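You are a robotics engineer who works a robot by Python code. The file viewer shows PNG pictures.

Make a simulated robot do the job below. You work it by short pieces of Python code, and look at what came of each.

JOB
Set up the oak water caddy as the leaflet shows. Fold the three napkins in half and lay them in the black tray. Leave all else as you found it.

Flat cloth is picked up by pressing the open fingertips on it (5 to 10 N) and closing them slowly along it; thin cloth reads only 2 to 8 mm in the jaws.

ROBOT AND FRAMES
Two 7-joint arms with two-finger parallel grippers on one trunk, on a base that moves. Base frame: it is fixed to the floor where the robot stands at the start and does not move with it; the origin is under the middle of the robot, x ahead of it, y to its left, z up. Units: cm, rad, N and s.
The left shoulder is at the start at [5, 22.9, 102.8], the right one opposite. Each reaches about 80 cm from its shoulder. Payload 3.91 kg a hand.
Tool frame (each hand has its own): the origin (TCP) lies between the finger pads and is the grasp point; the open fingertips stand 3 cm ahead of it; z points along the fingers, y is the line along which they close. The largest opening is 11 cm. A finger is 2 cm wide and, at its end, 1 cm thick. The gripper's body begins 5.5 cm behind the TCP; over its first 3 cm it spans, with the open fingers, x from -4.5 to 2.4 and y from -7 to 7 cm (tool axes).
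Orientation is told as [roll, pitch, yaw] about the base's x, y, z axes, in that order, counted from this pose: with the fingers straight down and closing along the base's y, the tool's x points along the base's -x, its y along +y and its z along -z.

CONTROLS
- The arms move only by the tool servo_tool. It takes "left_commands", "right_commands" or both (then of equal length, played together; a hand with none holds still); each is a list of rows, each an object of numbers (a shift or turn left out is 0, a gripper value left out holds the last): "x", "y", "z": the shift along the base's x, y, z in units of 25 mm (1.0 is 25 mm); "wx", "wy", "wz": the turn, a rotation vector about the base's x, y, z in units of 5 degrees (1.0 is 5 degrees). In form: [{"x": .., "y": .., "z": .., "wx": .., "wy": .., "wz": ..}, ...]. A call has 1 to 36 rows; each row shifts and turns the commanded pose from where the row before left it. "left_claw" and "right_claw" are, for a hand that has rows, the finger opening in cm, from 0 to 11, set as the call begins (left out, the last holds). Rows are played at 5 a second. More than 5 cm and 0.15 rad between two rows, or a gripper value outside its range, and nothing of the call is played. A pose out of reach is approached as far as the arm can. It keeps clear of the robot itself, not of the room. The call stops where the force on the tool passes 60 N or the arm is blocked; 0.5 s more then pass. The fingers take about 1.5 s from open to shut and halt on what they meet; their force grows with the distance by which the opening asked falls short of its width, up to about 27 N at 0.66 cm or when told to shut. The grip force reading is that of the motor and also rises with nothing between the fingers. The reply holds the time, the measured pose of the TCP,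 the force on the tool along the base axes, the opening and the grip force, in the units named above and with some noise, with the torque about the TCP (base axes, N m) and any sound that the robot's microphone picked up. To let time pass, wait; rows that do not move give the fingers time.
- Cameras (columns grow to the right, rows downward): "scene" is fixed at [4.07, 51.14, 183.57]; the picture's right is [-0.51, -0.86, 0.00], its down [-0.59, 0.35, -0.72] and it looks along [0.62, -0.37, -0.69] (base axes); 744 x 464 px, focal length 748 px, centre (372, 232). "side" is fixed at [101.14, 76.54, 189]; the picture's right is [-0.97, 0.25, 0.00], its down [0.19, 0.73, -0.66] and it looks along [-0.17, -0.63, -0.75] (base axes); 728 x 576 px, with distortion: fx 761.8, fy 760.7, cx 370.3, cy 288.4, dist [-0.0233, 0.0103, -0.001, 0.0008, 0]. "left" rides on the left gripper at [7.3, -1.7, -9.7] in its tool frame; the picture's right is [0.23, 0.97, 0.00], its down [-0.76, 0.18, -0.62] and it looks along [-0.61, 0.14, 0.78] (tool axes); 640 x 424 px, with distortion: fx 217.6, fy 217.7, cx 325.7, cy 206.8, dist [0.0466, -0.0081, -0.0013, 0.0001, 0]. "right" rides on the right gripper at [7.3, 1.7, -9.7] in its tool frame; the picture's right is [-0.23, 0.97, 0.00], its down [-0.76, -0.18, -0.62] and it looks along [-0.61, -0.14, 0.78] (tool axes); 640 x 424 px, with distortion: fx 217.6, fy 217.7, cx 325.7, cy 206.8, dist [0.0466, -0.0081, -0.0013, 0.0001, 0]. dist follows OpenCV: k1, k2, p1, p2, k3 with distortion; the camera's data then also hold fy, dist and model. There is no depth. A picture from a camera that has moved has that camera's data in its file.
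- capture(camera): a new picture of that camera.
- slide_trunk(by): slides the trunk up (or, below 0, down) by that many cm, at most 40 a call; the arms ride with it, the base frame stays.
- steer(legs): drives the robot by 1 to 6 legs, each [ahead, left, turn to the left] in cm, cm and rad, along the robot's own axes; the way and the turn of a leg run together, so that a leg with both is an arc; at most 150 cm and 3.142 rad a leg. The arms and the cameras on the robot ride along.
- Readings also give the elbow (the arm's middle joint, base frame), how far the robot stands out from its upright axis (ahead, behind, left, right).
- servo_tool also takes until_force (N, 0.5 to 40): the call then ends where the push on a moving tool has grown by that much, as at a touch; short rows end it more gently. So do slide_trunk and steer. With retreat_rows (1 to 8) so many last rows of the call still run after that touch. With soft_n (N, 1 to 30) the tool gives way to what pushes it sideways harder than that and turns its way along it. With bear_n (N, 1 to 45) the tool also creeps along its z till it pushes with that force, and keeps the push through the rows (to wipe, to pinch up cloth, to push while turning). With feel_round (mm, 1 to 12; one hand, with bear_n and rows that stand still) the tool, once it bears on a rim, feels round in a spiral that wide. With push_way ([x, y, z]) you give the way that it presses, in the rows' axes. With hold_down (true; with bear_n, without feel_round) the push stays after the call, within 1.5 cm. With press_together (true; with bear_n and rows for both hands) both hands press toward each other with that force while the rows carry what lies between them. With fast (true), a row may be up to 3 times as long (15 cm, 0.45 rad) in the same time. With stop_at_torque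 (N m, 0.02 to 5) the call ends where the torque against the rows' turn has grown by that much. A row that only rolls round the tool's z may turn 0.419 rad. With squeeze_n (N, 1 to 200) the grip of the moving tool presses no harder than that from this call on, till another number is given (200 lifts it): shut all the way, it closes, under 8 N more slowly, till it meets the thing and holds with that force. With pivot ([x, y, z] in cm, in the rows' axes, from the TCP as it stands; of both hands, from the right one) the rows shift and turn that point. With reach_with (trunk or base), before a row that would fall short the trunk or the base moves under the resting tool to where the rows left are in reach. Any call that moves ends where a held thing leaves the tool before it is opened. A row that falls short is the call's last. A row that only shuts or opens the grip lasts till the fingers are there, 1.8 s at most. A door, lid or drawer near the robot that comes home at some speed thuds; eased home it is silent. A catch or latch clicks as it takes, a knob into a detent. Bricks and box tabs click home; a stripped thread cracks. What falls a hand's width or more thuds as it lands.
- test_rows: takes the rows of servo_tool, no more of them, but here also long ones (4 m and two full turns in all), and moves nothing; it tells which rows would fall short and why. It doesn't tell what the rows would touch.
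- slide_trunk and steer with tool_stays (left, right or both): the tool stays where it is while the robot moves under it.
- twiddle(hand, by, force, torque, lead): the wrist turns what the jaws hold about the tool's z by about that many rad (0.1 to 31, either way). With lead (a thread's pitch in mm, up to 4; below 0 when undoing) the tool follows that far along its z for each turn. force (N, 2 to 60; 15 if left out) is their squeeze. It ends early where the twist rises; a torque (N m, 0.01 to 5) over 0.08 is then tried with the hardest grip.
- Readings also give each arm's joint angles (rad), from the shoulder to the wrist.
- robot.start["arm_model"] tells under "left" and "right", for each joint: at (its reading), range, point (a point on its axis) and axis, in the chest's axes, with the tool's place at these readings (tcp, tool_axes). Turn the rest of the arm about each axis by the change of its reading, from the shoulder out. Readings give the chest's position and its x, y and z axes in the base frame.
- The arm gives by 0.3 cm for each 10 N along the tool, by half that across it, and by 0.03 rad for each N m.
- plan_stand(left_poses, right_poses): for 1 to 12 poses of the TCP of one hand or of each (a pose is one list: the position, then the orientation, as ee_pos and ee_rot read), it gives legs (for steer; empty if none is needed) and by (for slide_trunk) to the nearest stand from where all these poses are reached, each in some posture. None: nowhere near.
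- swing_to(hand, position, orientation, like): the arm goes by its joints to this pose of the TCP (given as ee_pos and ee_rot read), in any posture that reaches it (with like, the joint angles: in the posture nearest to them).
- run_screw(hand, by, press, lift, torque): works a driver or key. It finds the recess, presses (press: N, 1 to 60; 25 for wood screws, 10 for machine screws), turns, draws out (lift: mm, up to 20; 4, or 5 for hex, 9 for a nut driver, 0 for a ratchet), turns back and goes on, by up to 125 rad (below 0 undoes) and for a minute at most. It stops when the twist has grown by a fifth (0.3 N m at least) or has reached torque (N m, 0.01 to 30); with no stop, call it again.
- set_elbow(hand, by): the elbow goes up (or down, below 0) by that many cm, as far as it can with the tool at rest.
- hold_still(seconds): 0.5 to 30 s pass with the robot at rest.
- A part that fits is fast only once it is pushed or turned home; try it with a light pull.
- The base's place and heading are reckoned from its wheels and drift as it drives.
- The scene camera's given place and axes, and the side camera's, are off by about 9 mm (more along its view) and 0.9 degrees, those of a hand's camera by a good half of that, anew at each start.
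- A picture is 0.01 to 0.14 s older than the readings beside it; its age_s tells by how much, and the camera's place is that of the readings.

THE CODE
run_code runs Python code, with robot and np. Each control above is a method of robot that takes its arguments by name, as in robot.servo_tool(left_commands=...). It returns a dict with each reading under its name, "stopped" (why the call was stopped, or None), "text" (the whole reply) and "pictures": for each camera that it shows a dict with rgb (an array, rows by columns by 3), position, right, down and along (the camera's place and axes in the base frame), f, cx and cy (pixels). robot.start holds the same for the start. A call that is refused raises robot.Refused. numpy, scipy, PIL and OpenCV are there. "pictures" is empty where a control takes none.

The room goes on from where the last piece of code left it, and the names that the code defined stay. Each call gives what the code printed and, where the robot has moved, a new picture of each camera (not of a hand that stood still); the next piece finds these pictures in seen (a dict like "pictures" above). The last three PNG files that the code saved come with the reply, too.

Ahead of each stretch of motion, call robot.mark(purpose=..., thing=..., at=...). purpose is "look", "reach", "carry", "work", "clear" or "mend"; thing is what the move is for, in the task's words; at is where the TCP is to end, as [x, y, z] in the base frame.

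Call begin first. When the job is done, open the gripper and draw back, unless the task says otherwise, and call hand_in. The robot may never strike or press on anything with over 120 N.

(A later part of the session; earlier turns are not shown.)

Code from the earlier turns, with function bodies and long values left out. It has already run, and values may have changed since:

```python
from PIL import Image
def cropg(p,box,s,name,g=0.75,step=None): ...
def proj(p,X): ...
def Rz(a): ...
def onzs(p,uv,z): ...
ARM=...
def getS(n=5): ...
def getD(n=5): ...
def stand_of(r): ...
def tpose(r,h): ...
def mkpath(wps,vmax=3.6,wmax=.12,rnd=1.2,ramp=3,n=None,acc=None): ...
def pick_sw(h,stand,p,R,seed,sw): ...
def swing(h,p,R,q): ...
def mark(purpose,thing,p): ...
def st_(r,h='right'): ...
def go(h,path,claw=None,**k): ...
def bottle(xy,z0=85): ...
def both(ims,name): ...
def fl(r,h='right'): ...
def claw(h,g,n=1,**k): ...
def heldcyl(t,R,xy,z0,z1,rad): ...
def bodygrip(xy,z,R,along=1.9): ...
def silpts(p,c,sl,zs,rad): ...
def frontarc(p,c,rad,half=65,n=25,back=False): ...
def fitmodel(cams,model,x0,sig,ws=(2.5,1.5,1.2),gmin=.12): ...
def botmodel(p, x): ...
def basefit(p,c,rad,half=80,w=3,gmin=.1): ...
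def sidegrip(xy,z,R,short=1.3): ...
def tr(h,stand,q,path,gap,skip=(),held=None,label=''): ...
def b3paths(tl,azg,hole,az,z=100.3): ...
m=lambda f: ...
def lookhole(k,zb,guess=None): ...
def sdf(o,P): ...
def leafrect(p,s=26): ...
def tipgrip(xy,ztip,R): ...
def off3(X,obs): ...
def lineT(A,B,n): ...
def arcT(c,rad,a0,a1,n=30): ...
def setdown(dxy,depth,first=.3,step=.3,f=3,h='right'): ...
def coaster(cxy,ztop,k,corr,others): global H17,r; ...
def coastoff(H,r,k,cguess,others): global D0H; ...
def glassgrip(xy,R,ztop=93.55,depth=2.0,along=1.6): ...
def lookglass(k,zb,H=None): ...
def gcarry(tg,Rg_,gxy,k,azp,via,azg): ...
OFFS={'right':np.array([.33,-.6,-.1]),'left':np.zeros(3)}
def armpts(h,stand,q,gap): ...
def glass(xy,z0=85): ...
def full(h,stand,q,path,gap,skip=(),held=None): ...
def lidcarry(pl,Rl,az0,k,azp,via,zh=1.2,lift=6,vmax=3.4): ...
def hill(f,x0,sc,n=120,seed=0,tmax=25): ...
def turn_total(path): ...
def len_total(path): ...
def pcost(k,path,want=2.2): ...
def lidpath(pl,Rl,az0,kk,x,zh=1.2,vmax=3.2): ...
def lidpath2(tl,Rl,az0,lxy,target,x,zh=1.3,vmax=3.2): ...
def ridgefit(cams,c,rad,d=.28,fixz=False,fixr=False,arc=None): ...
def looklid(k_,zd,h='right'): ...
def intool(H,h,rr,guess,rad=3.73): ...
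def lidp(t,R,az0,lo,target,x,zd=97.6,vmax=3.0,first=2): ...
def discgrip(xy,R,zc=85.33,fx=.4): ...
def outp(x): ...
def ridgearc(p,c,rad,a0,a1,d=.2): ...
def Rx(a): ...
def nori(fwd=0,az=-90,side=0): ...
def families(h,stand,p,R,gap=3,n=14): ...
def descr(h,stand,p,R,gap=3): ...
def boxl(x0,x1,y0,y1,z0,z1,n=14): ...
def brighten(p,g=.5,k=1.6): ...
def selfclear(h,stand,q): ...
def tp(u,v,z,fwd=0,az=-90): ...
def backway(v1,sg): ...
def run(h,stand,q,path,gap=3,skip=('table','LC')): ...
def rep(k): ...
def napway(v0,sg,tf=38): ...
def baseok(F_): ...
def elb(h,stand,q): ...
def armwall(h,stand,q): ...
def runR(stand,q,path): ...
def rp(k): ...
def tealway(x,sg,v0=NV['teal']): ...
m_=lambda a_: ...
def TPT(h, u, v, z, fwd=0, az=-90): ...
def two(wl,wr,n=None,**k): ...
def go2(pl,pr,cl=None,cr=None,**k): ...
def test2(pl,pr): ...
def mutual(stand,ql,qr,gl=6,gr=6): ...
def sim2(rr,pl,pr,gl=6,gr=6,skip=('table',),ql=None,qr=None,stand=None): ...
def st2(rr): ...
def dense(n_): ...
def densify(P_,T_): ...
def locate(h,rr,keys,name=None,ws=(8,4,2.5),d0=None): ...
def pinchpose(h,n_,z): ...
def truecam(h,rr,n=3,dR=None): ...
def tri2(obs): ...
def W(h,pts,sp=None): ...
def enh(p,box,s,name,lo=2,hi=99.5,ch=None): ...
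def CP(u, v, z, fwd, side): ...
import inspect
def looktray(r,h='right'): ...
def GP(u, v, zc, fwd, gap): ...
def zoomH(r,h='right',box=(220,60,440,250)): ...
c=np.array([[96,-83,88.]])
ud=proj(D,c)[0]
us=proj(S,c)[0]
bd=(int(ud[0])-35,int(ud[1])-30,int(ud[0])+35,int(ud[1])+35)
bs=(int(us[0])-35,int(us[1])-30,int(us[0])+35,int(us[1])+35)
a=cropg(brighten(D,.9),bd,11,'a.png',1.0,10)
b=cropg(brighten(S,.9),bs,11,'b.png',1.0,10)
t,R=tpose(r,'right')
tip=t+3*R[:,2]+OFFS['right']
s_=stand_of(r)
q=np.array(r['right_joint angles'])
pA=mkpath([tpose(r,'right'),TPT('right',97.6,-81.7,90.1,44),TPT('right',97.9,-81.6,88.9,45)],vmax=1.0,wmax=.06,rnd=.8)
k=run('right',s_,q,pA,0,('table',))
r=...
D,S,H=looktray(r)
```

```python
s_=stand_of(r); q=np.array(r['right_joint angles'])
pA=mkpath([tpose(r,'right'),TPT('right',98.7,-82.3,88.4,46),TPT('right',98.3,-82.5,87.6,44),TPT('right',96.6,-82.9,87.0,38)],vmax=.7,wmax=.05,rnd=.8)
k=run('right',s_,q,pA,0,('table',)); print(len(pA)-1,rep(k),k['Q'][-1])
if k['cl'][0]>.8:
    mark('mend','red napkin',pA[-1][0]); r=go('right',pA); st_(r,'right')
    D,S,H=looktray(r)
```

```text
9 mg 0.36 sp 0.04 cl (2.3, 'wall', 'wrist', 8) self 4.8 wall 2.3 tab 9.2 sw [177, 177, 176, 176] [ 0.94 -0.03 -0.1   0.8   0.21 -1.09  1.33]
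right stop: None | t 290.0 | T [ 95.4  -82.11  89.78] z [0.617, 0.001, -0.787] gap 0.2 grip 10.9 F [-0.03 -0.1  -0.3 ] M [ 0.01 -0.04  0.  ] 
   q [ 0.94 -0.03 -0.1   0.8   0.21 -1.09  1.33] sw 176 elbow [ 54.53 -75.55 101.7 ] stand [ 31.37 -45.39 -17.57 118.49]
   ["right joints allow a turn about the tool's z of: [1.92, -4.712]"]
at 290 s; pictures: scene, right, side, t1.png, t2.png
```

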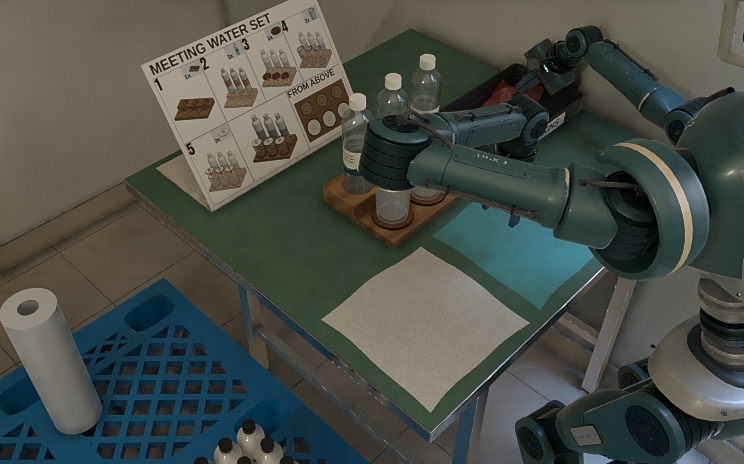

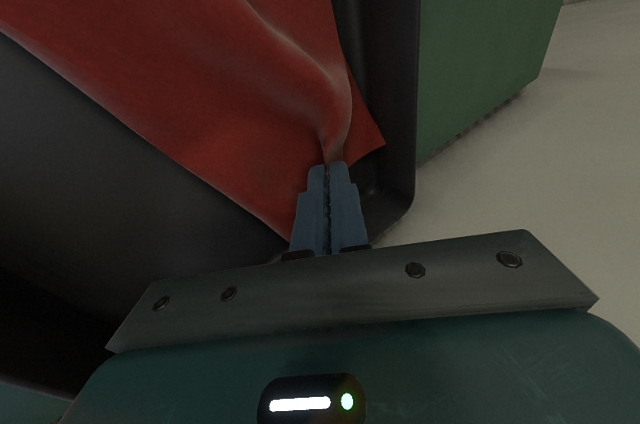

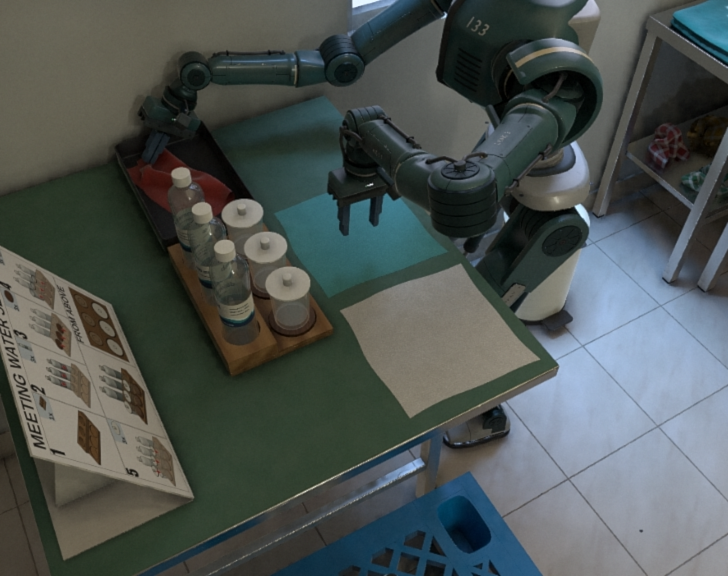

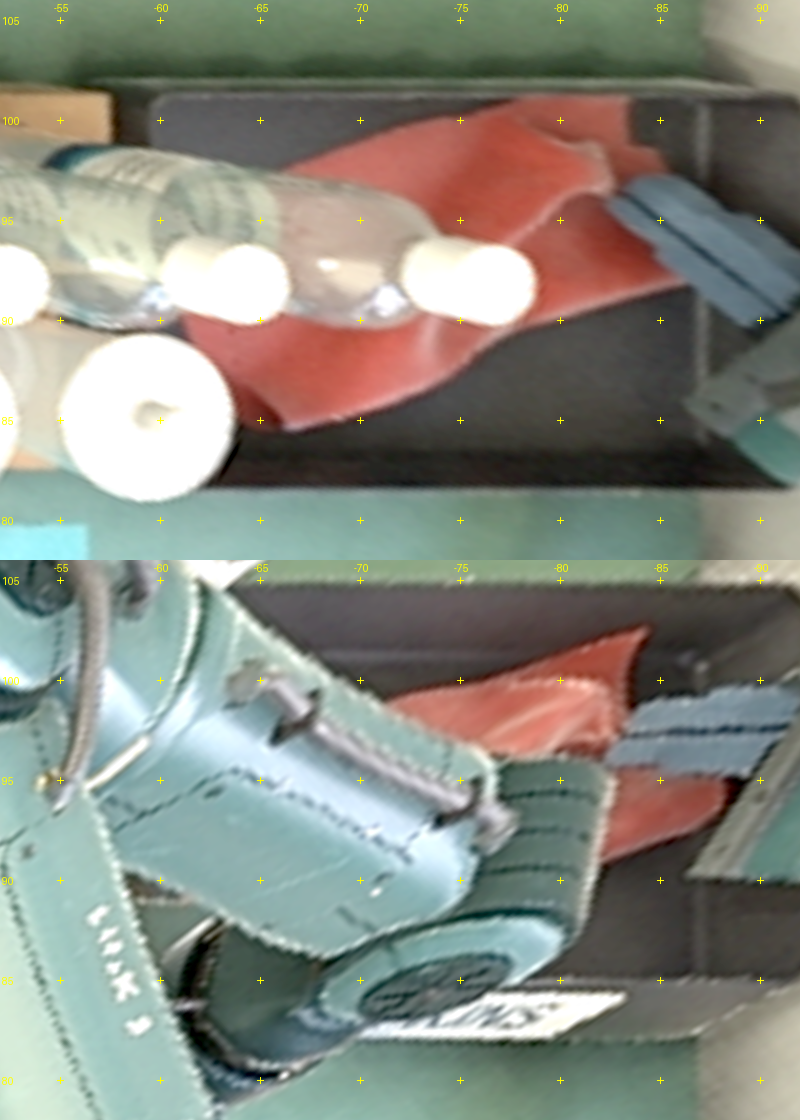

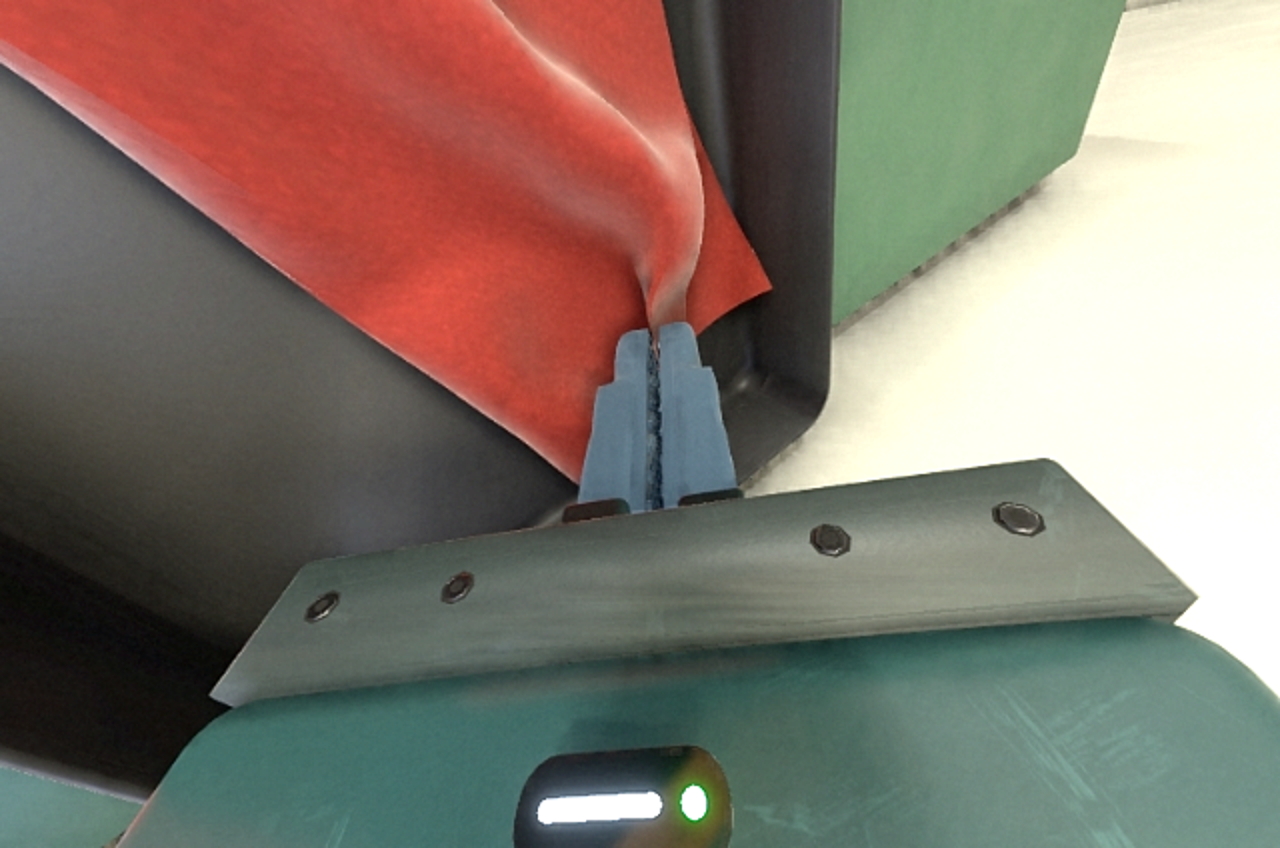

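```python
s_=list(stand_of(r)); s2=s_[:3]+[128.0]; q=np.array(r['right_joint angles'])
p0=tpose(r,'right'); p1=(p0[0]+[0,0,128-s_[3]],p0[1])
for end in[(74,-78,112,52),(72,-78,112,55),(72,-78,112,45),(72,-76,114,55),(70,-78,110,45)]:
    pA=mkpath([p1,TPT('right',90,-80,107,46),TPT('right',*end)],vmax=3,rnd=2)
    k=run('right',s2,q,pA,0,('table',)); print(end,len(pA)-1,rep(k),k and k['Q'][-1],k and min(armwall('right',s2,x) for x in k['Q']))
print(ARM['right']['lim'],ARM['left']['lim'])
```

```text
(74, -78, 112, 52) 13 mg 0.24 sp 0.16 cl (2.3, 'wall', 'wrist', 0) self 4.4 wall 2.3 tab 12.4 sw [176, 176, 176, 177, 177] [ 0.4   0.03 -0.03  2.27  0.26 -1.76  1.48] 6.305670869490058
(72, -78, 112, 55) 14 mg 0.15 sp 0.16 cl (2.3, 'wall', 'wrist', 0) self 4.3 wall 2.3 tab 12.5 sw [176, 176, 176, 177, 177] [ 0.31  0.04 -0.    2.36  0.29 -1.72  1.46] 6.305670869490086
(72, -78, 112, 45) 14 mg 0.05 sp 0.16 cl (2.3, 'wall', 'wrist', 0) self 4.6 wall 2.3 tab 12.5 sw [176, 176, 176, 176, 176] [ 0.46  0.04 -0.03  2.28  0.26 -1.96  1.5 ] 6.305670869490086
(72, -76, 114, 55) 14 mg 0.13 sp 0.16 cl (2.3, 'wall', 'wrist', 0) self 4.1 wall 2.3 tab 12.3 sw [176, 176, 177, 177, 177] [ 0.38  0.01 -0.07  2.38  0.23 -1.8   1.51] 6.305670869490072
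(70, -78, 110, 45) 14 mg 0.09 sp 0.16 cl (2.3, 'wall', 'wrist', 0) self 4.6 wall 2.3 tab 12.5 sw [176, 176, 176, 176, 176] [ 0.36  0.06 -0.02  2.35  0.28 -1.92  1.48] 6.305670869490086
[[-1.15  2.97]
 [-0.4   2.57]
 [-2.57  2.57]
 [ 0.03  2.51]
 [-2.86  2.86]
 [-2.01  2.01]
 [-3.    3.  ]] [[-1.15  2.97]
 [-0.4   2.57]
 [-2.57  2.57]
 [ 0.03  2.51]
 [-2.86  2.86]
 [-2.01  2.01]
 [-3.    3.  ]]
at 290 s; pictures: none, as the robot has not moved
```

```python
for wp in[[(91,-80,108,48),(80,-78,119,58),(75,-77,118,58)],[(91,-80,108,48),(80,-78,119,62),(75,-77,119,64)],[(91,-80,108,48),(82,-77,119,55),(75,-74,119,58)]]:
    pA=mkpath([p1]+[TPT('right',*w) for w in wp],vmax=3,rnd=2)
    k=run('right',s2,q,pA,0,('table',)); print(wp,len(pA)-1,rep(k),k and k['Q'][-1],k and min(armwall('right',s2,x) for x in k['Q']))
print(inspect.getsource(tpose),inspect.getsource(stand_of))
```

```text
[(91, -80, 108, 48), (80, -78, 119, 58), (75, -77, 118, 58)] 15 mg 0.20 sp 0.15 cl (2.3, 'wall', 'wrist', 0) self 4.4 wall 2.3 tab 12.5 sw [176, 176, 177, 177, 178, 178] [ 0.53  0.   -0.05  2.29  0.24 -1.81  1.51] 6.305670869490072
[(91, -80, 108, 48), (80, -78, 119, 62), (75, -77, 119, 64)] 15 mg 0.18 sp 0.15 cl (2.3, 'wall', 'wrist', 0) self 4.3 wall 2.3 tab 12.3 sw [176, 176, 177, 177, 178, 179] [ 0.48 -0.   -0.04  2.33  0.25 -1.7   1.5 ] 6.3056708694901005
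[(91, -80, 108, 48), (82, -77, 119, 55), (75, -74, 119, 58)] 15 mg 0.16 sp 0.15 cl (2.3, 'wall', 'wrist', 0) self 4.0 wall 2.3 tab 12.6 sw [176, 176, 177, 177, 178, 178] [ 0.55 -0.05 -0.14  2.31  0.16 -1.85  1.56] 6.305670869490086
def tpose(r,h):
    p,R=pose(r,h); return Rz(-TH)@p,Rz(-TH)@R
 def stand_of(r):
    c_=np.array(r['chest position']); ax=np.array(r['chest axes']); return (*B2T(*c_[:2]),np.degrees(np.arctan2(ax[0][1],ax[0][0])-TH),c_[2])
at 290 s; pictures: none, as the robot has not moved
```

```python
mark('mend','red napkin',TPT('right',75,-75,118.5,59)[0])
r=robot.slide_trunk(by=9.5); st2(r)
if r['right_finger_gap']>.1:
    pA=mkpath([tpose(r,'right')]+[TPT('right',*w) for w in[(91.5,-80,108,48),(82,-77.5,119,56),(75,-75,118.5,59)]],vmax=2.6,rnd=2)
    k=run('right',stand_of(r),np.array(r['right_joint angles']),pA,0,('table',)); print(rep(k))
    r=go('right',pA); st_(r,'right')
```

```text
left stop: None | t 291.6 | T [ 69.51 -38.58 104.64] z [0.058, -0.002, -0.998] gap 5.0 grip 0.1 F [0.12 0.07 0.7 ] M [-0.01  0.03 -0.01] 
   q [ 1.8   0.88 -1.99  2.28  1.46 -1.3   0.13] sw -76 elbow [ 69.8   -9.69 131.9 ] stand [ 31.39 -45.4  -17.57 127.96]
right stop: None | t 291.6 | T [ 95.44 -82.05  99.2 ] z [0.615, 0.001, -0.788] gap 0.2 grip 11.0 F [ 0.56  0.17 -0.5 ] M [-0.01  0.01 -0.02] 
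   q [ 0.94 -0.02 -0.13  0.8   0.24 -1.08  1.35] sw 174 elbow [ 54.42 -75.95 111.29] stand [ 31.39 -45.4  -17.57 127.96]
   right elbow-wall 6.2 self 5.2
mg 0.20 sp 0.13 cl (2.3, 'wall', 'wrist', 0) self 4.5 wall 2.3 tab 12.5 sw [174, 174, 174, 175, 175, 175]
right stop: None | t 295.6 | T [ 73.1  -74.21 120.5 ] z [0.856, 0.003, -0.517] gap 0.2 grip 11.2 F [-0.39 -0.31 -0.5 ] M [ 0.02 -0.06  0.02] 
   q [ 0.53 -0.01 -0.12  2.31  0.21 -1.81  1.56] sw 176 elbow [ 45.93 -73.65 102.3 ] stand [ 31.37 -45.39 -17.57 128.  ]
   ["right joints allow a turn about the tool's z of: [0.873, -5.76]"]
at 296 s; pictures: scene, right, left, side
```

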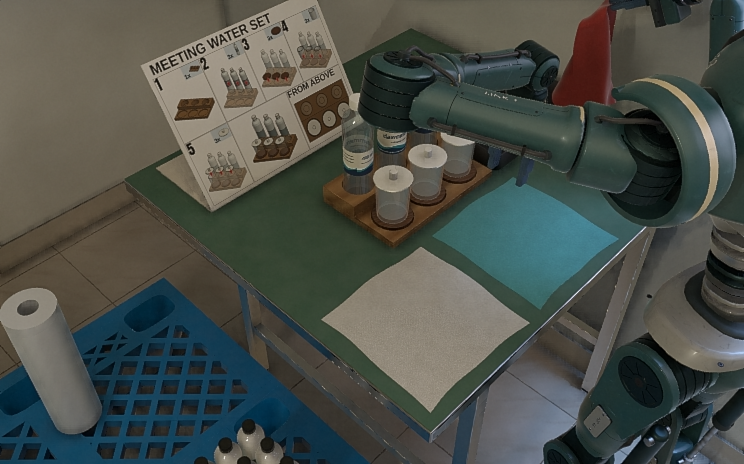

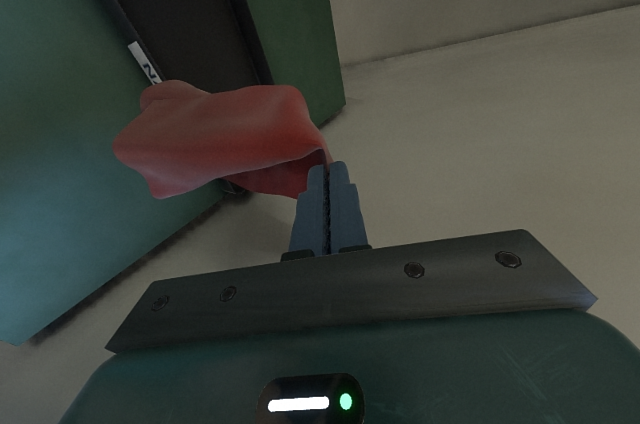

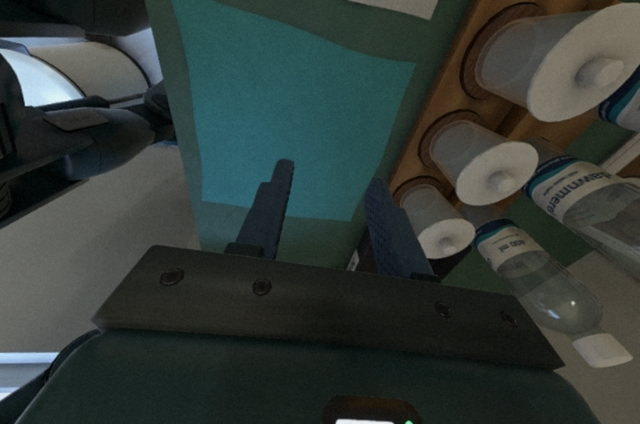

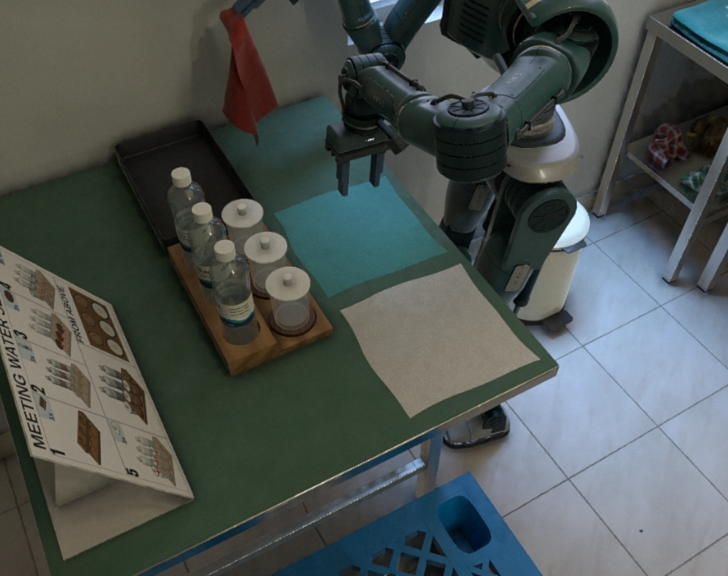

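```python
D=getD(12); S=getS(12); H=truecam('right',r,8)
a=cropg(brighten(D,.9,1.5),(200,0,300,155),7,'t1.png',1.0,10); b=cropg(brighten(S,.9,1.5),(535,0,635,155),7,'t1.png',1.0,10); both([a,b],'t1.png')
cropg(brighten(H,.9,1.2),(100,60,360,220),5,'t2.png',1.0,20)
```

```text
at 300 s; pictures: t1.png, t2.png
```

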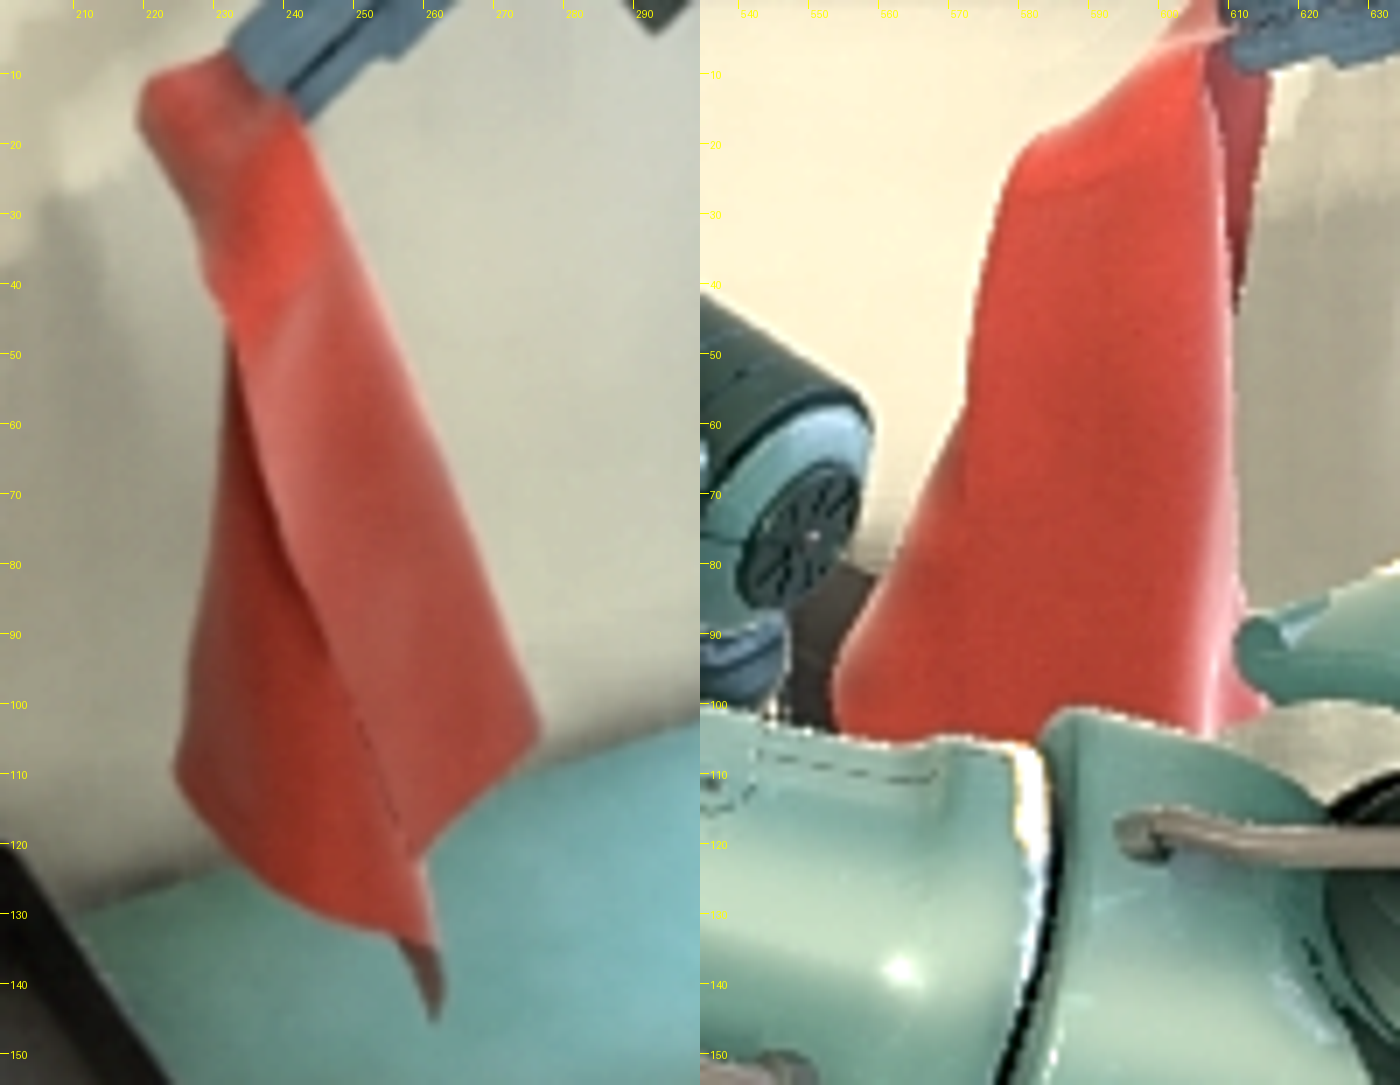

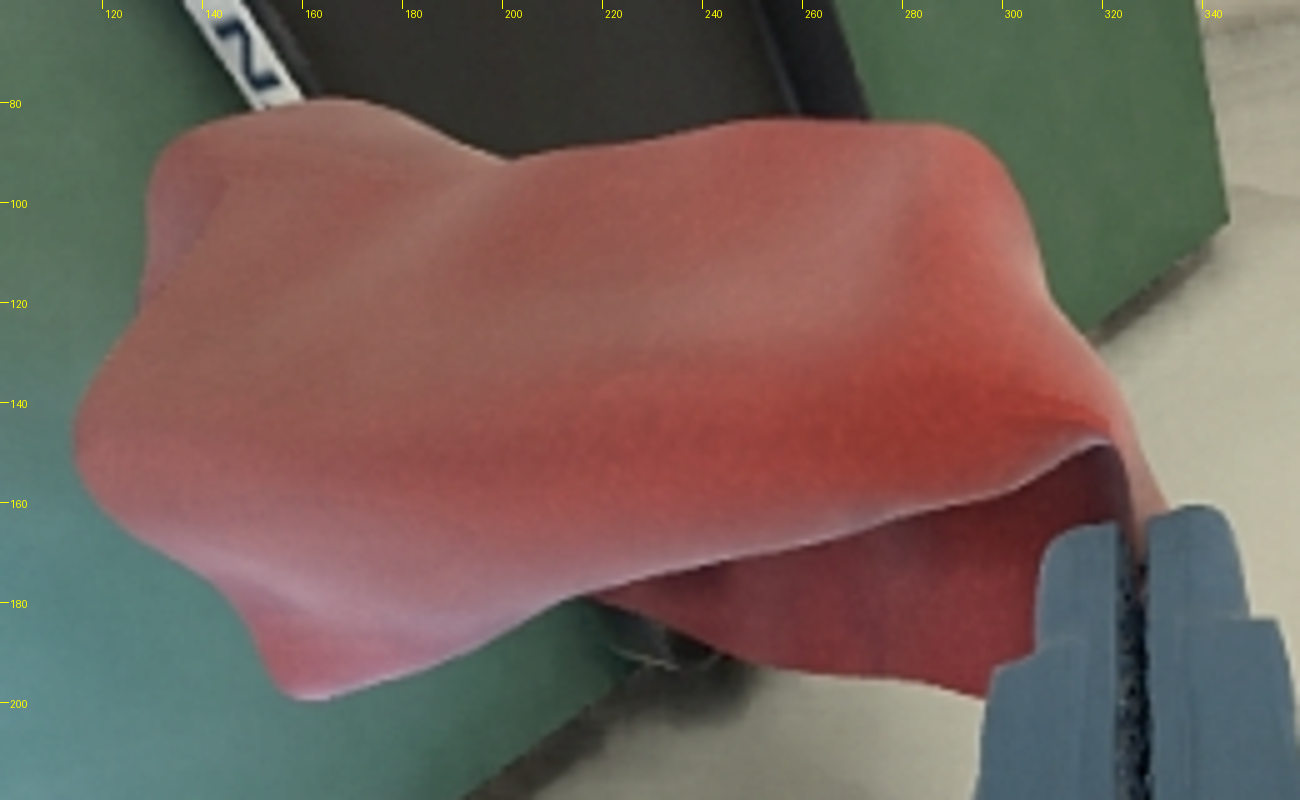

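```python
t,R=tpose(r,'right'); tip=t+3*R[:,2]+OFFS['right']; print('tip',tip)
for nm,uv in[('c1',(258,122)),('flute',(277,105)),('c2',(224.5,109)),('low',(261.5,145.5)),('kink',(260,134)),('flap',(219,15)),('e1',(240,80))]:
    print(nm)
    for z in([116,114,112,110,108,106,104] if nm in('flap','e1') else[102,100,98,96,94,92,90,88]):
        P=onzs(D,np.array([uv],float),z)[0]; print('   ',P.round(1),'d %.1f'%np.linalg.norm(P-tip),'S',proj(S,P[None])[0].round(0),'H',proj(H,P[None])[0].round(0))
```

```text
tip [ 74.98 -75.   118.57]
c1
    [ 77.8 -64.2 102. ] d 20.0 S [552.  97.] H [145.  21.]
    [ 76.9 -66.8 100. ] d 20.4 S [562. 102.] H [147.  65.]
    [ 76.  -69.3  98. ] d 21.4 S [571. 107.] H [149. 101.]
    [ 75.1 -71.9  96. ] d 22.8 S [580. 111.] H [150. 130.]
    [ 74.2 -74.5  94. ] d 24.6 S [589. 116.] H [151. 154.]
    [ 73.3 -77.1  92. ] d 26.7 S [597. 121.] H [152. 175.]
    [ 72.4 -79.7  90. ] d 29.1 S [605. 125.] H [152. 193.]
    [ 71.6 -82.3  88. ] d 31.6 S [613. 129.] H [153. 209.]
flute
    [ 72.4 -67.4 102. ] d 18.4 S [585. 101.] H [105.  84.]
    [ 71.4 -70.  100. ] d 19.5 S [595. 106.] H [111. 125.]
    [ 70.4 -72.7  98. ] d 21.2 S [604. 111.] H [115. 158.]
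    [ 69.4 -75.3  96. ] d 23.3 S [613. 116.] H [118. 185.]
    [ 68.4 -78.   94. ] d 25.6 S [622. 121.] H [121. 207.]
    [ 67.4 -80.7  92. ] d 28.2 S [631. 125.] H [123. 226.]
    [ 66.4 -83.3  90. ] d 31.0 S [640. 130.] H [125. 243.]
    [ 65.3 -86.   88. ] d 33.9 S [648. 134.] H [127. 257.]
c2
    [ 81.8 -71.  102. ] d 18.3 S [555.  75.] H [227.  98.]
    [ 81.  -73.8 100. ] d 19.6 S [564.  80.] H [223. 126.]
    [ 80.2 -76.5  98. ] d 21.3 S [573.  85.] H [220. 149.]
    [ 79.4 -79.3  96. ] d 23.4 S [582.  89.] H [218. 169.]
    [ 78.6 -82.   94. ] d 25.8 S [590.  93.] H [215. 186.]
    [ 77.8 -84.7  92. ] d 28.4 S [598.  98.] H [213. 201.]
    [ 77.  -87.5  90. ] d 31.2 S [606. 102.] H [211. 214.]
    [ 76.2 -90.2  88. ] d 34.2 S [614. 106.] H [209. 226.]
low
    [ 80.  -57.4 102. ] d 24.7 S [522. 106.] H [ 103. -115.]
    [ 79.2 -59.8 100. ] d 24.3 S [531. 111.] H [109. -50.]
    [ 78.4 -62.3  98. ] d 24.4 S [541. 117.] H [114.   2.]
    [ 77.5 -64.7  96. ] d 24.9 S [549. 122.] H [119.  44.]
    [ 76.7 -67.1  94. ] d 25.9 S [558. 126.] H [122.  78.]
    [ 75.8 -69.5  92. ] d 27.1 S [567. 131.] H [125. 106.]
    [ 75. -72.  90.] d 28.7 S [575. 136.] H [128. 130.]
    [ 74.2 -74.4  88. ] d 30.6 S [583. 140.] H [130. 151.]
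kink
    [ 78.9 -60.6 102. ] d 22.3 S [537. 102.] H [124. -45.]
    [ 78.1 -63.1 100. ] d 22.2 S [546. 107.] H [128.  10.]
    [ 77.2 -65.7  98. ] d 22.7 S [555. 112.] H [132.  53.]
    [ 76.3 -68.2  96. ] d 23.6 S [564. 117.] H [134.  88.]
    [ 75.5 -70.7  94. ] d 25.0 S [573. 122.] H [137. 117.]
    [ 74.6 -73.2  92. ] d 26.6 S [581. 126.] H [138. 142.]
    [ 73.7 -75.7  90. ] d 28.6 S [590. 131.] H [140. 163.]
    [ 72.9 -78.2  88. ] d 30.8 S [598. 135.] H [141. 181.]
flap
    [ 77.3 -79.8 116. ] d 5.9 S [613.   3.] H [329. 203.]
    [ 76.3 -83.3 114. ] d 9.5 S [625.   8.] H [315. 232.]
    [ 75.2 -86.8 112. ] d 13.5 S [637.  14.] H [303. 256.]
    [ 74.1 -90.3 110. ] d 17.5 S [648.  19.] H [294. 275.]
    [ 73.  -93.8 108. ] d 21.6 S [659.  23.] H [286. 291.]
    [ 72.  -97.3 106. ] d 25.8 S [669.  28.] H [279. 305.]
    [  70.9 -100.8  104. ] d 29.9 S [679.  32.] H [273. 317.]
e1
    [ 82.1 -58.2 116. ] d 18.4 S [526.  35.] H [ 279. -250.]
    [ 81.1 -61.1 114. ] d 15.8 S [538.  41.] H [ 259. -120.]
    [ 80.2 -64.  112. ] d 13.8 S [550.  47.] H [246. -26.]
    [ 79.2 -67.  110. ] d 12.5 S [561.  52.] H [238.  41.]
    [ 78.3 -69.9 108. ] d 12.2 S [572.  57.] H [231.  91.]
    [ 77.3 -72.8 106. ] d 13.0 S [583.  63.] H [226. 130.]
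    [ 76.4 -75.7 104. ] d 14.7 S [593.  68.] H [221. 160.]
at 300 s; pictures: none, as the robot has not moved
```

```python
s_=stand_of(r); ql=np.array(r['left_joint angles']); qr=np.array(r['right_joint angles'])
def LP(u,v,z,fwd,side,yaw=0):
    R_=Rz(np.radians(yaw))@nori(fwd,-90,side); return (np.array([u,v,z])-3*R_[:,2]-OFFS['left'],R_)
for fwd,side,yaw in[(0,-70,0),(0,-70,20),(0,-70,40),(0,-80,20),(0,-60,20),(0,-70,-20)]:
    e=LP(72,-57,98,fwd,side,yaw); pA=mkpath([tpose(r,'left'),e],vmax=3,wmax=.13)
    k=run('left',s_,ql,pA,5,('table',)); print(fwd,side,yaw,e[1][:,2].round(2),len(pA)-1,rep(k),k and k['Q'][-1],k and mutual(s_,k['Q'][-1],qr,5,0))
print(tri2([(H,(157,198)),(S,(616,100))]),tri2([(H,(131,95)),(S,(553,97))]),tri2([(H,(165,79)),(S,(553,97))]))
```

```text
0 -70 0 [ 0.   -0.94 -0.34] 13 mg 0.23 sp 0.23 cl (6.3, 'lidR', 'body', 13) self 11.1 wall 33.3 tab 18.1 sw [-76, -78, -79, -79, -68] [ 1.42  0.8  -2.18  1.94  1.29  0.26 -0.11] (23.3, 'finger', 'elbow')
0 -70 20 [ 0.32 -0.88 -0.34] 13 mg 0.19 sp 0.24 cl (9.7, 'lidR', 'body', 13) self 10.7 wall 32.3 tab 16.4 sw [-76, -77, -80, -87, -101] [ 0.7   0.88 -1.42  2.12 -0.2  -0.38  1.11] (22.3, 'body', 'elbow')
0 -70 40 [ 0.6  -0.72 -0.34] 14 mg 0.13 sp 0.22 cl (10.6, 'lidR', 'finger', 10) self 10.1 wall 31.3 tab 16.4 sw [-76, -77, -80, -88, -100] [ 0.86  0.73 -1.73  2.2  -0.5  -1.    1.54] (19.0, 'body', 'elbow')
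0 -80 20 [ 0.34 -0.93 -0.17] 14 mg 0.18 sp 0.25 cl (9.3, 'lidR', 'body', 14) self 10.0 wall 32.4 tab 12.5 sw [-76, -78, -80, -86, -107] [ 0.33  0.81 -1.08  2.04 -0.5  -0.16  1.18] (22.5, 'finger', 'elbow')
0 -60 20 [ 0.3  -0.81 -0.5 ] 12 mg 0.21 sp 0.21 cl (9.9, 'lidR', 'finger', 10) self 11.0 wall 32.1 tab 20.0 sw [-76, -77, -80, -87, -95] [ 0.99  0.86 -1.64  2.17  0.12 -0.55  1.01] (21.7, 'body', 'fore')
0 -70 -20 [-0.32 -0.88 -0.34] 13 mg 0.23 sp 0.26 cl (4.2, 'lidR', 'body', 13) self 10.6 wall 32.3 tab 16.8 sw [-76, -78, -80, -84, -95] [ 0.93  0.8  -1.43  1.67  2.44 -0.67 -1.57] (24.1, 'finger', 'elbow')
(array([ 70.77, -77.69,  98.06]), [0.0, 0.0]) (array([ 77.04, -67.92,  99.  ]), [2.4, 2.4]) (array([ 78.88, -67.93,  99.08]), [0.7, 0.7])
at 300 s; pictures: none, as the robot has not moved
```

```python
for fwd,side,yaw in[(0,-45,0),(0,-50,-15),(0,-40,-20),(0,-55,0),(10,-50,-15),(0,-70,-20)]:
    e=LP(77,-60,104,fwd,side,yaw); e2=LP(77,-70,101,fwd,side,yaw); pA=mkpath([tpose(r,'left'),e],vmax=3,wmax=.13)
    k=run('left',s_,ql,pA,4,('table',)); k2=run('left',s_,k['Q'][-1],mkpath([e,e2]),4,('table',))
    print(fwd,side,yaw,e[1][:,2].round(2),len(pA)-1,rep(k),k['Q'][-1],'\n    ',rep(k2),k2['Q'][-1],mutual(s_,k2['Q'][-1],qr,4,0))
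```

```text
0 -45 0 [ 0.   -0.71 -0.71] 10 mg 0.23 sp 0.11 cl (10.0, 'lidR', 'finger', 6) self 10.7 wall 30.0 tab 30.4 sw [-76, -77, -81, -84] [ 1.5   0.7  -1.75  1.87  1.56 -0.59 -0.14] 
     mg 0.64 sp 0.09 cl (11.2, 'B2', 'body', 0) self 8.6 wall 20.0 tab 27.6 sw [-84, -84, -85] [ 1.44  0.37 -1.76  1.58  1.49 -0.55 -0.06] (10.5, 'body', 'finger')
0 -50 -15 [-0.2  -0.74 -0.64] 11 mg 0.23 sp 0.15 cl (9.0, 'B2', 'body', 11) self 10.6 wall 29.4 tab 28.8 sw [-76, -77, -81, -87] [ 1.38  0.7  -1.62  1.7   2.   -0.71 -0.82] 
     mg 0.77 sp 0.09 cl (7.5, 'lidR', 'cam', 4) self 8.5 wall 19.4 tab 26.0 sw [-89, -90, -91] [ 1.34  0.37 -1.64  1.41  1.97 -0.66 -0.8 ] (11.8, 'body', 'finger')
0 -40 -20 [-0.22 -0.6  -0.77] 10 mg 0.23 sp 0.15 cl (9.8, 'B2', 'body', 10) self 10.2 wall 29.1 tab 31.5 sw [-76, -77, -81, -87] [ 1.47  0.61 -1.66  1.64  1.95 -0.88 -0.77] 
     mg 0.68 sp 0.09 cl (9.5, 'lidR', 'cam', 5) self 7.9 wall 19.1 tab 28.6 sw [-87, -87, -88] [ 1.42  0.28 -1.67  1.33  1.93 -0.84 -0.77] (10.3, 'body', 'finger')
0 -55 0 [ 0.   -0.82 -0.57] 11 mg 0.23 sp 0.12 cl (10.0, 'lidR', 'finger', 6) self 11.0 wall 30.1 tab 27.6 sw [-76, -78, -81, -84] [ 1.41  0.77 -1.74  1.88  1.62 -0.4  -0.3 ] 
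     mg 0.63 sp 0.09 cl (9.3, 'lidR', 'cam', 4) self 9.0 wall 20.1 tab 24.8 sw [-85, -85, -86] [ 1.37  0.44 -1.76  1.61  1.48 -0.35 -0.13] (12.1, 'body', 'finger')
10 -50 -15 [-0.03 -0.77 -0.63] 10 mg 0.23 sp 0.12 cl (10.1, 'lidR', 'finger', 6) self 10.9 wall 29.8 tab 28.9 sw [-76, -78, -81, -85] [ 1.44  0.74 -1.73  1.86  1.67 -0.5  -0.47] 
     mg 0.65 sp 0.09 cl (8.7, 'lidR', 'cam', 4) self 8.8 wall 19.8 tab 26.0 sw [-85, -85, -86] [ 1.4   0.41 -1.75  1.58  1.58 -0.45 -0.36] (11.7, 'body', 'finger')
0 -70 -20 [-0.32 -0.88 -0.34] 13 mg 0.23 sp 0.21 cl (4.7, 'lidR', 'cam', 13) self 10.3 wall 29.4 tab 22.2 sw [-76, -78, -81, -87, -97] [ 1.09  0.71 -1.39  1.55  2.43 -0.78 -1.42] 
     mg 0.43 sp 0.09 cl (2.7, 'lidR', 'cam', 3) self 8.3 wall 19.4 tab 19.4 sw [-98, -100, -103] [ 1.09  0.39 -1.42  1.26  2.4  -0.73 -1.44] (15.2, 'body', 'finger')
at 300 s; pictures: none, as the robot has not moved
```

```python
e=LP(76.5,-60,102,3,-55,-8); pA=mkpath([tpose(r,'left'),e],vmax=3,wmax=.12)
k=run('left',s_,ql,pA,4,('table',)); print(rep(k),k['Q'][-1])
mark('mend','red napkin',e[0]); r=go('left',pA,3.0); st2(r)
HL=truecam('left',r,8); Image.fromarray(brighten(HL,.9,1.2)['rgb']).resize((1280,848),Image.BICUBIC).save('t2.png')
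D=getD(10); S=getS(10)
a=cropg(brighten(D,.9,1.5),(200,0,300,155),7,'t1.png',1.0,10); b=cropg(brighten(S,.9,1.5),(535,0,635,155),7,'t1.png',1.0,10); both([a,b],'t1.png')
```

```text
mg 0.23 sp 0.13 cl (8.8, 'knobR', 'body', 12) self 10.8 wall 29.9 tab 25.7 sw [-76, -77, -80, -83, -87] [ 1.33  0.76 -1.7   1.83  1.79 -0.43 -0.6 ]
left stop: None | t 302.8 | T [ 76.43 -57.14 103.82] z [-0.064, -0.818, -0.571] gap 2.96 grip 0.1 F [-0.17  0.15  1.1 ] M [ 0.15 -0.04  0.02] 
   q [ 1.31  0.76 -1.67  1.82  1.79 -0.45 -0.61] sw -88 elbow [ 71.07 -13.12 121.69] stand [ 31.36 -45.39 -17.57 128.03]
   ["left joints allow a turn about the tool's z of: [2.443, -4.363]"]
right stop: None | t 302.8 | T [ 73.11 -74.23 120.52] z [0.856, 0.003, -0.517] gap 0.2 grip 11.5 F [-0.58  0.15 -0.7 ] M [-0.01 -0.1  -0.02] 
   q [ 0.53 -0.01 -0.12  2.31  0.21 -1.81  1.56] sw 176 elbow [ 45.93 -73.65 102.3 ] stand [ 31.36 -45.39 -17.57 128.03]
   ["left joints allow a turn about the tool's z of: [2.443, -4.363]"]
   right elbow-wall 10.1 self 4.4
at 303 s; pictures: scene, left, side, t2.png, t1.png
```

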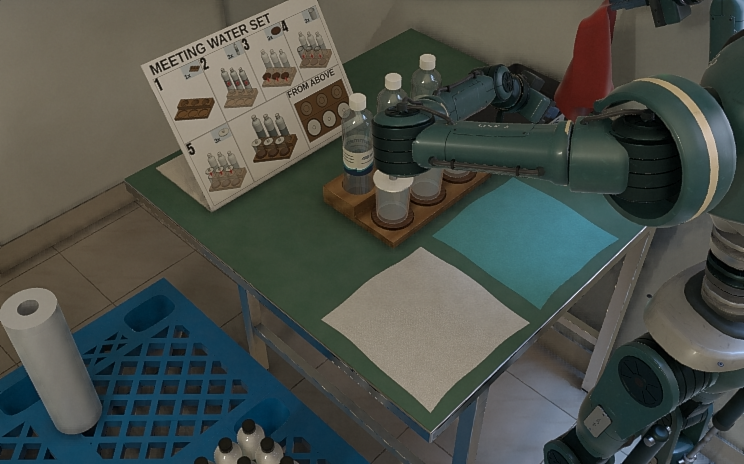

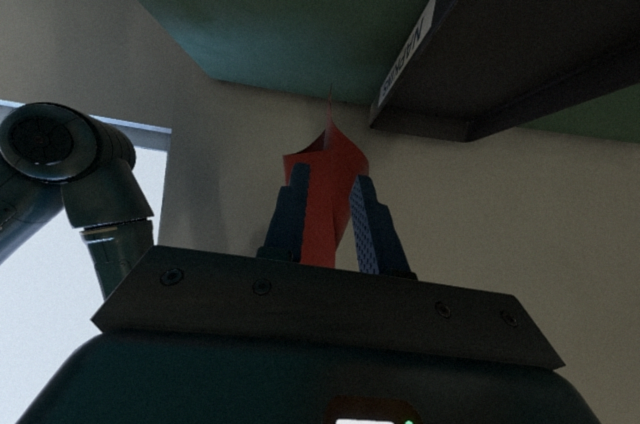

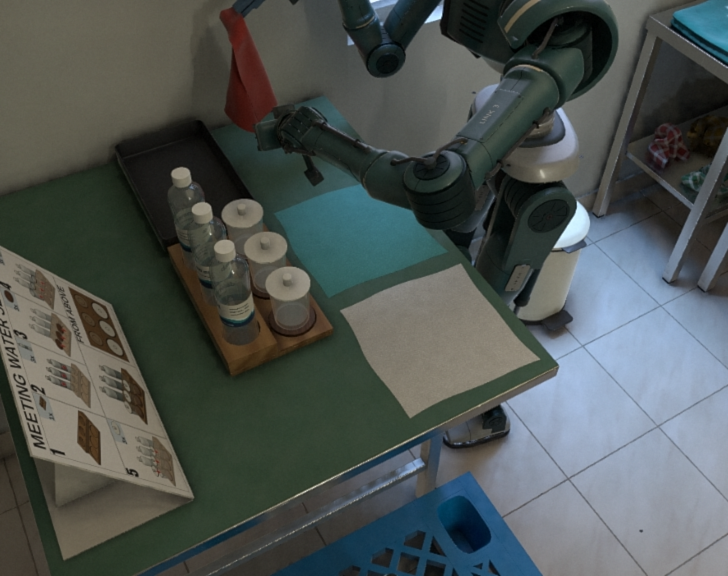

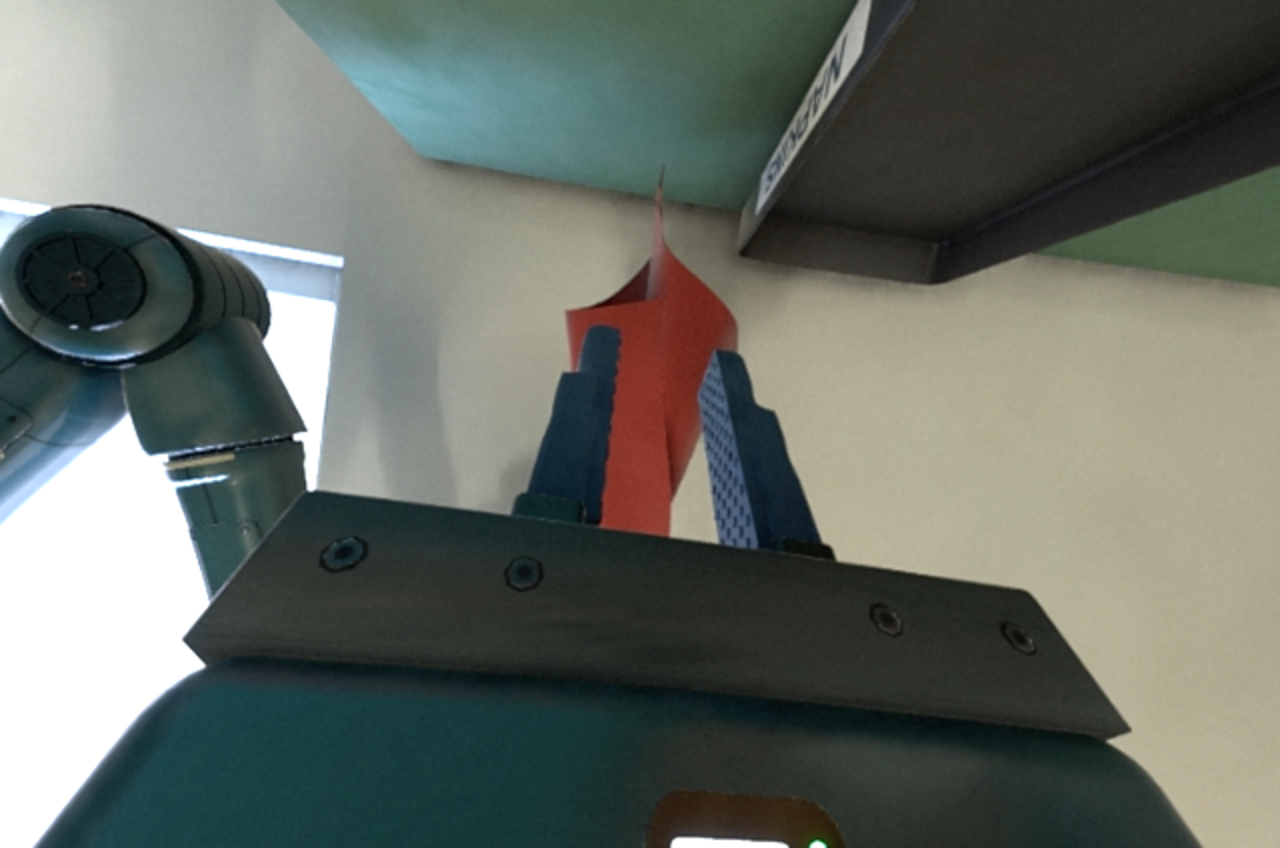

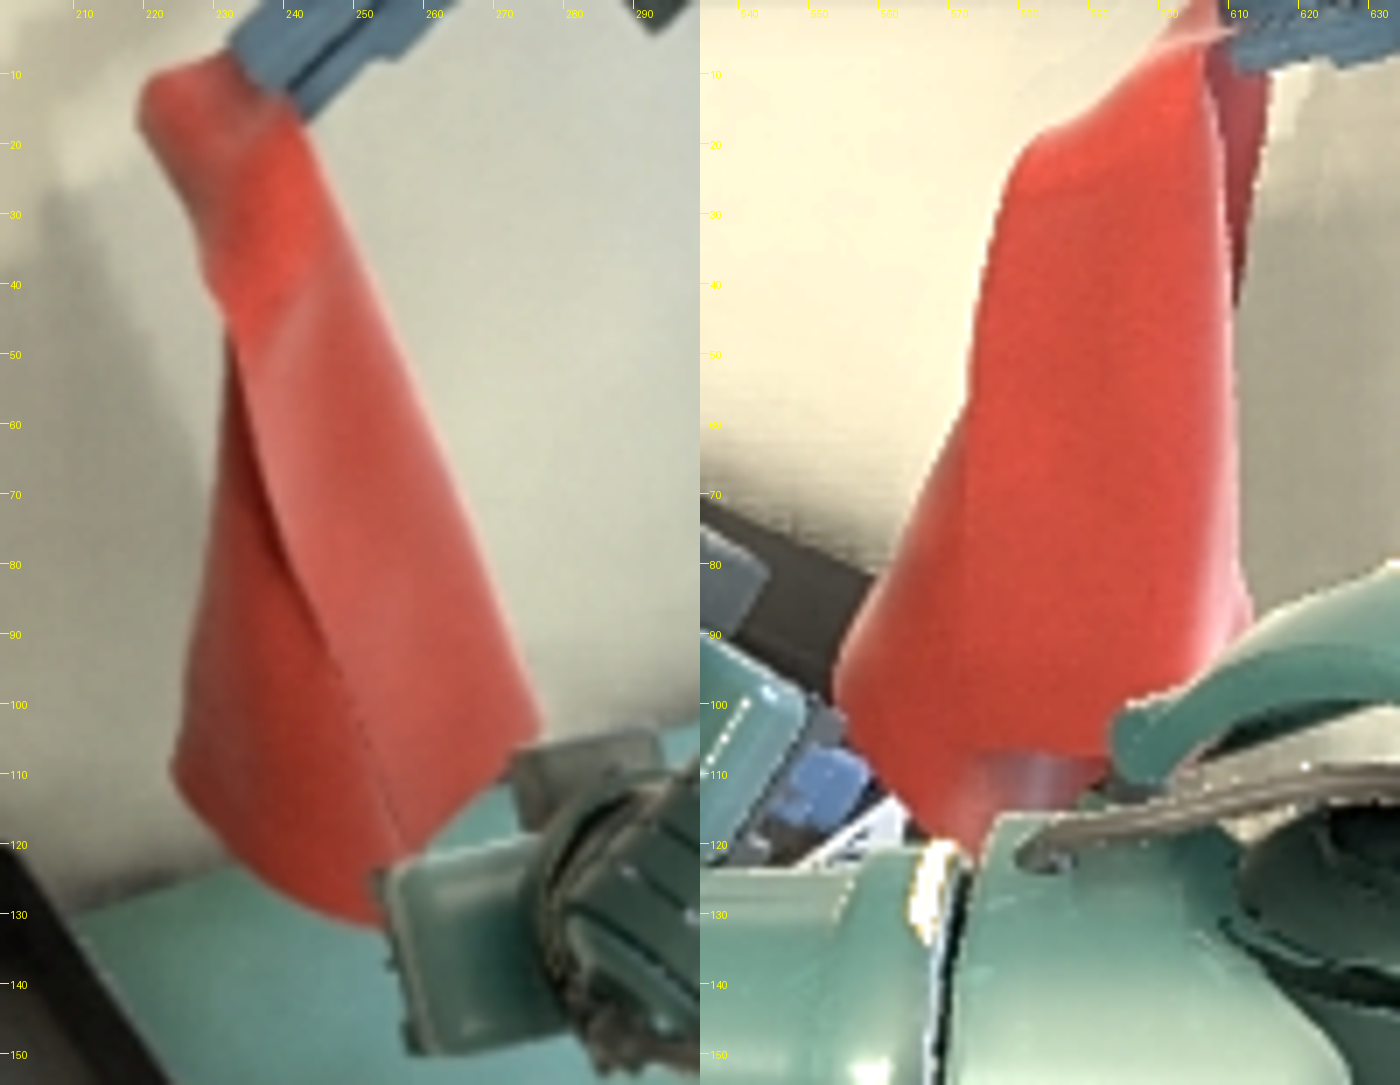

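```python
HL=truecam('left',r,16)
cropg(brighten(HL,.9,1.4),(270,70,390,280),5,'t2.png',1.0,10)
a=np.asarray(HL['rgb'],float)[110:275,280:375,0]; a=np.clip((a-55)/(125-55),0,1); print(np.percentile(np.asarray(HL['rgb'])[160:260,315:345,0],[5,50,95]))
S=getS(16); a2=np.asarray(S['rgb'],float)[40:125,548:615,0]; l,h_=np.percentile(a2[10:60,15:55],[3,97]); a2=np.clip((a2-l)/(h_-l),0,1)
both([Image.fromarray((a*255).astype(np.uint8)).resize((95*6,165*6),Image.BICUBIC).convert('RGB'),Image.fromarray((a2*255).astype(np.uint8)).resize((67*11,85*11),Image.BICUBIC).convert('RGB')],'t1.png')
print('c1',tri2([(HL,(331,149)),(S,(573,106.5)),(D,(258,122))]))
print('A',tri2([(HL,(283,156)),(D,(277,105))]),'low',tri2([(HL,(331.5,83)),(D,(261.5,145.5))]),'c2',tri2([(HL,(368,163)),(D,(224.5,109))]))
```

```text
[52.   64.   85.05]
c1 (array([ 76.09, -69.83,  97.8 ]), [0.45, 0.27, 0.25])
A (array([ 71.16, -70.9 ,  99.33]), [0.07, 0.07]) low (array([ 75.38, -71.17,  90.51]), [0.18, 0.18]) c2 (array([ 81.24, -74.84,  98.49]), [0.88, 0.88])
at 303 s; pictures: t2.png, t1.png
```

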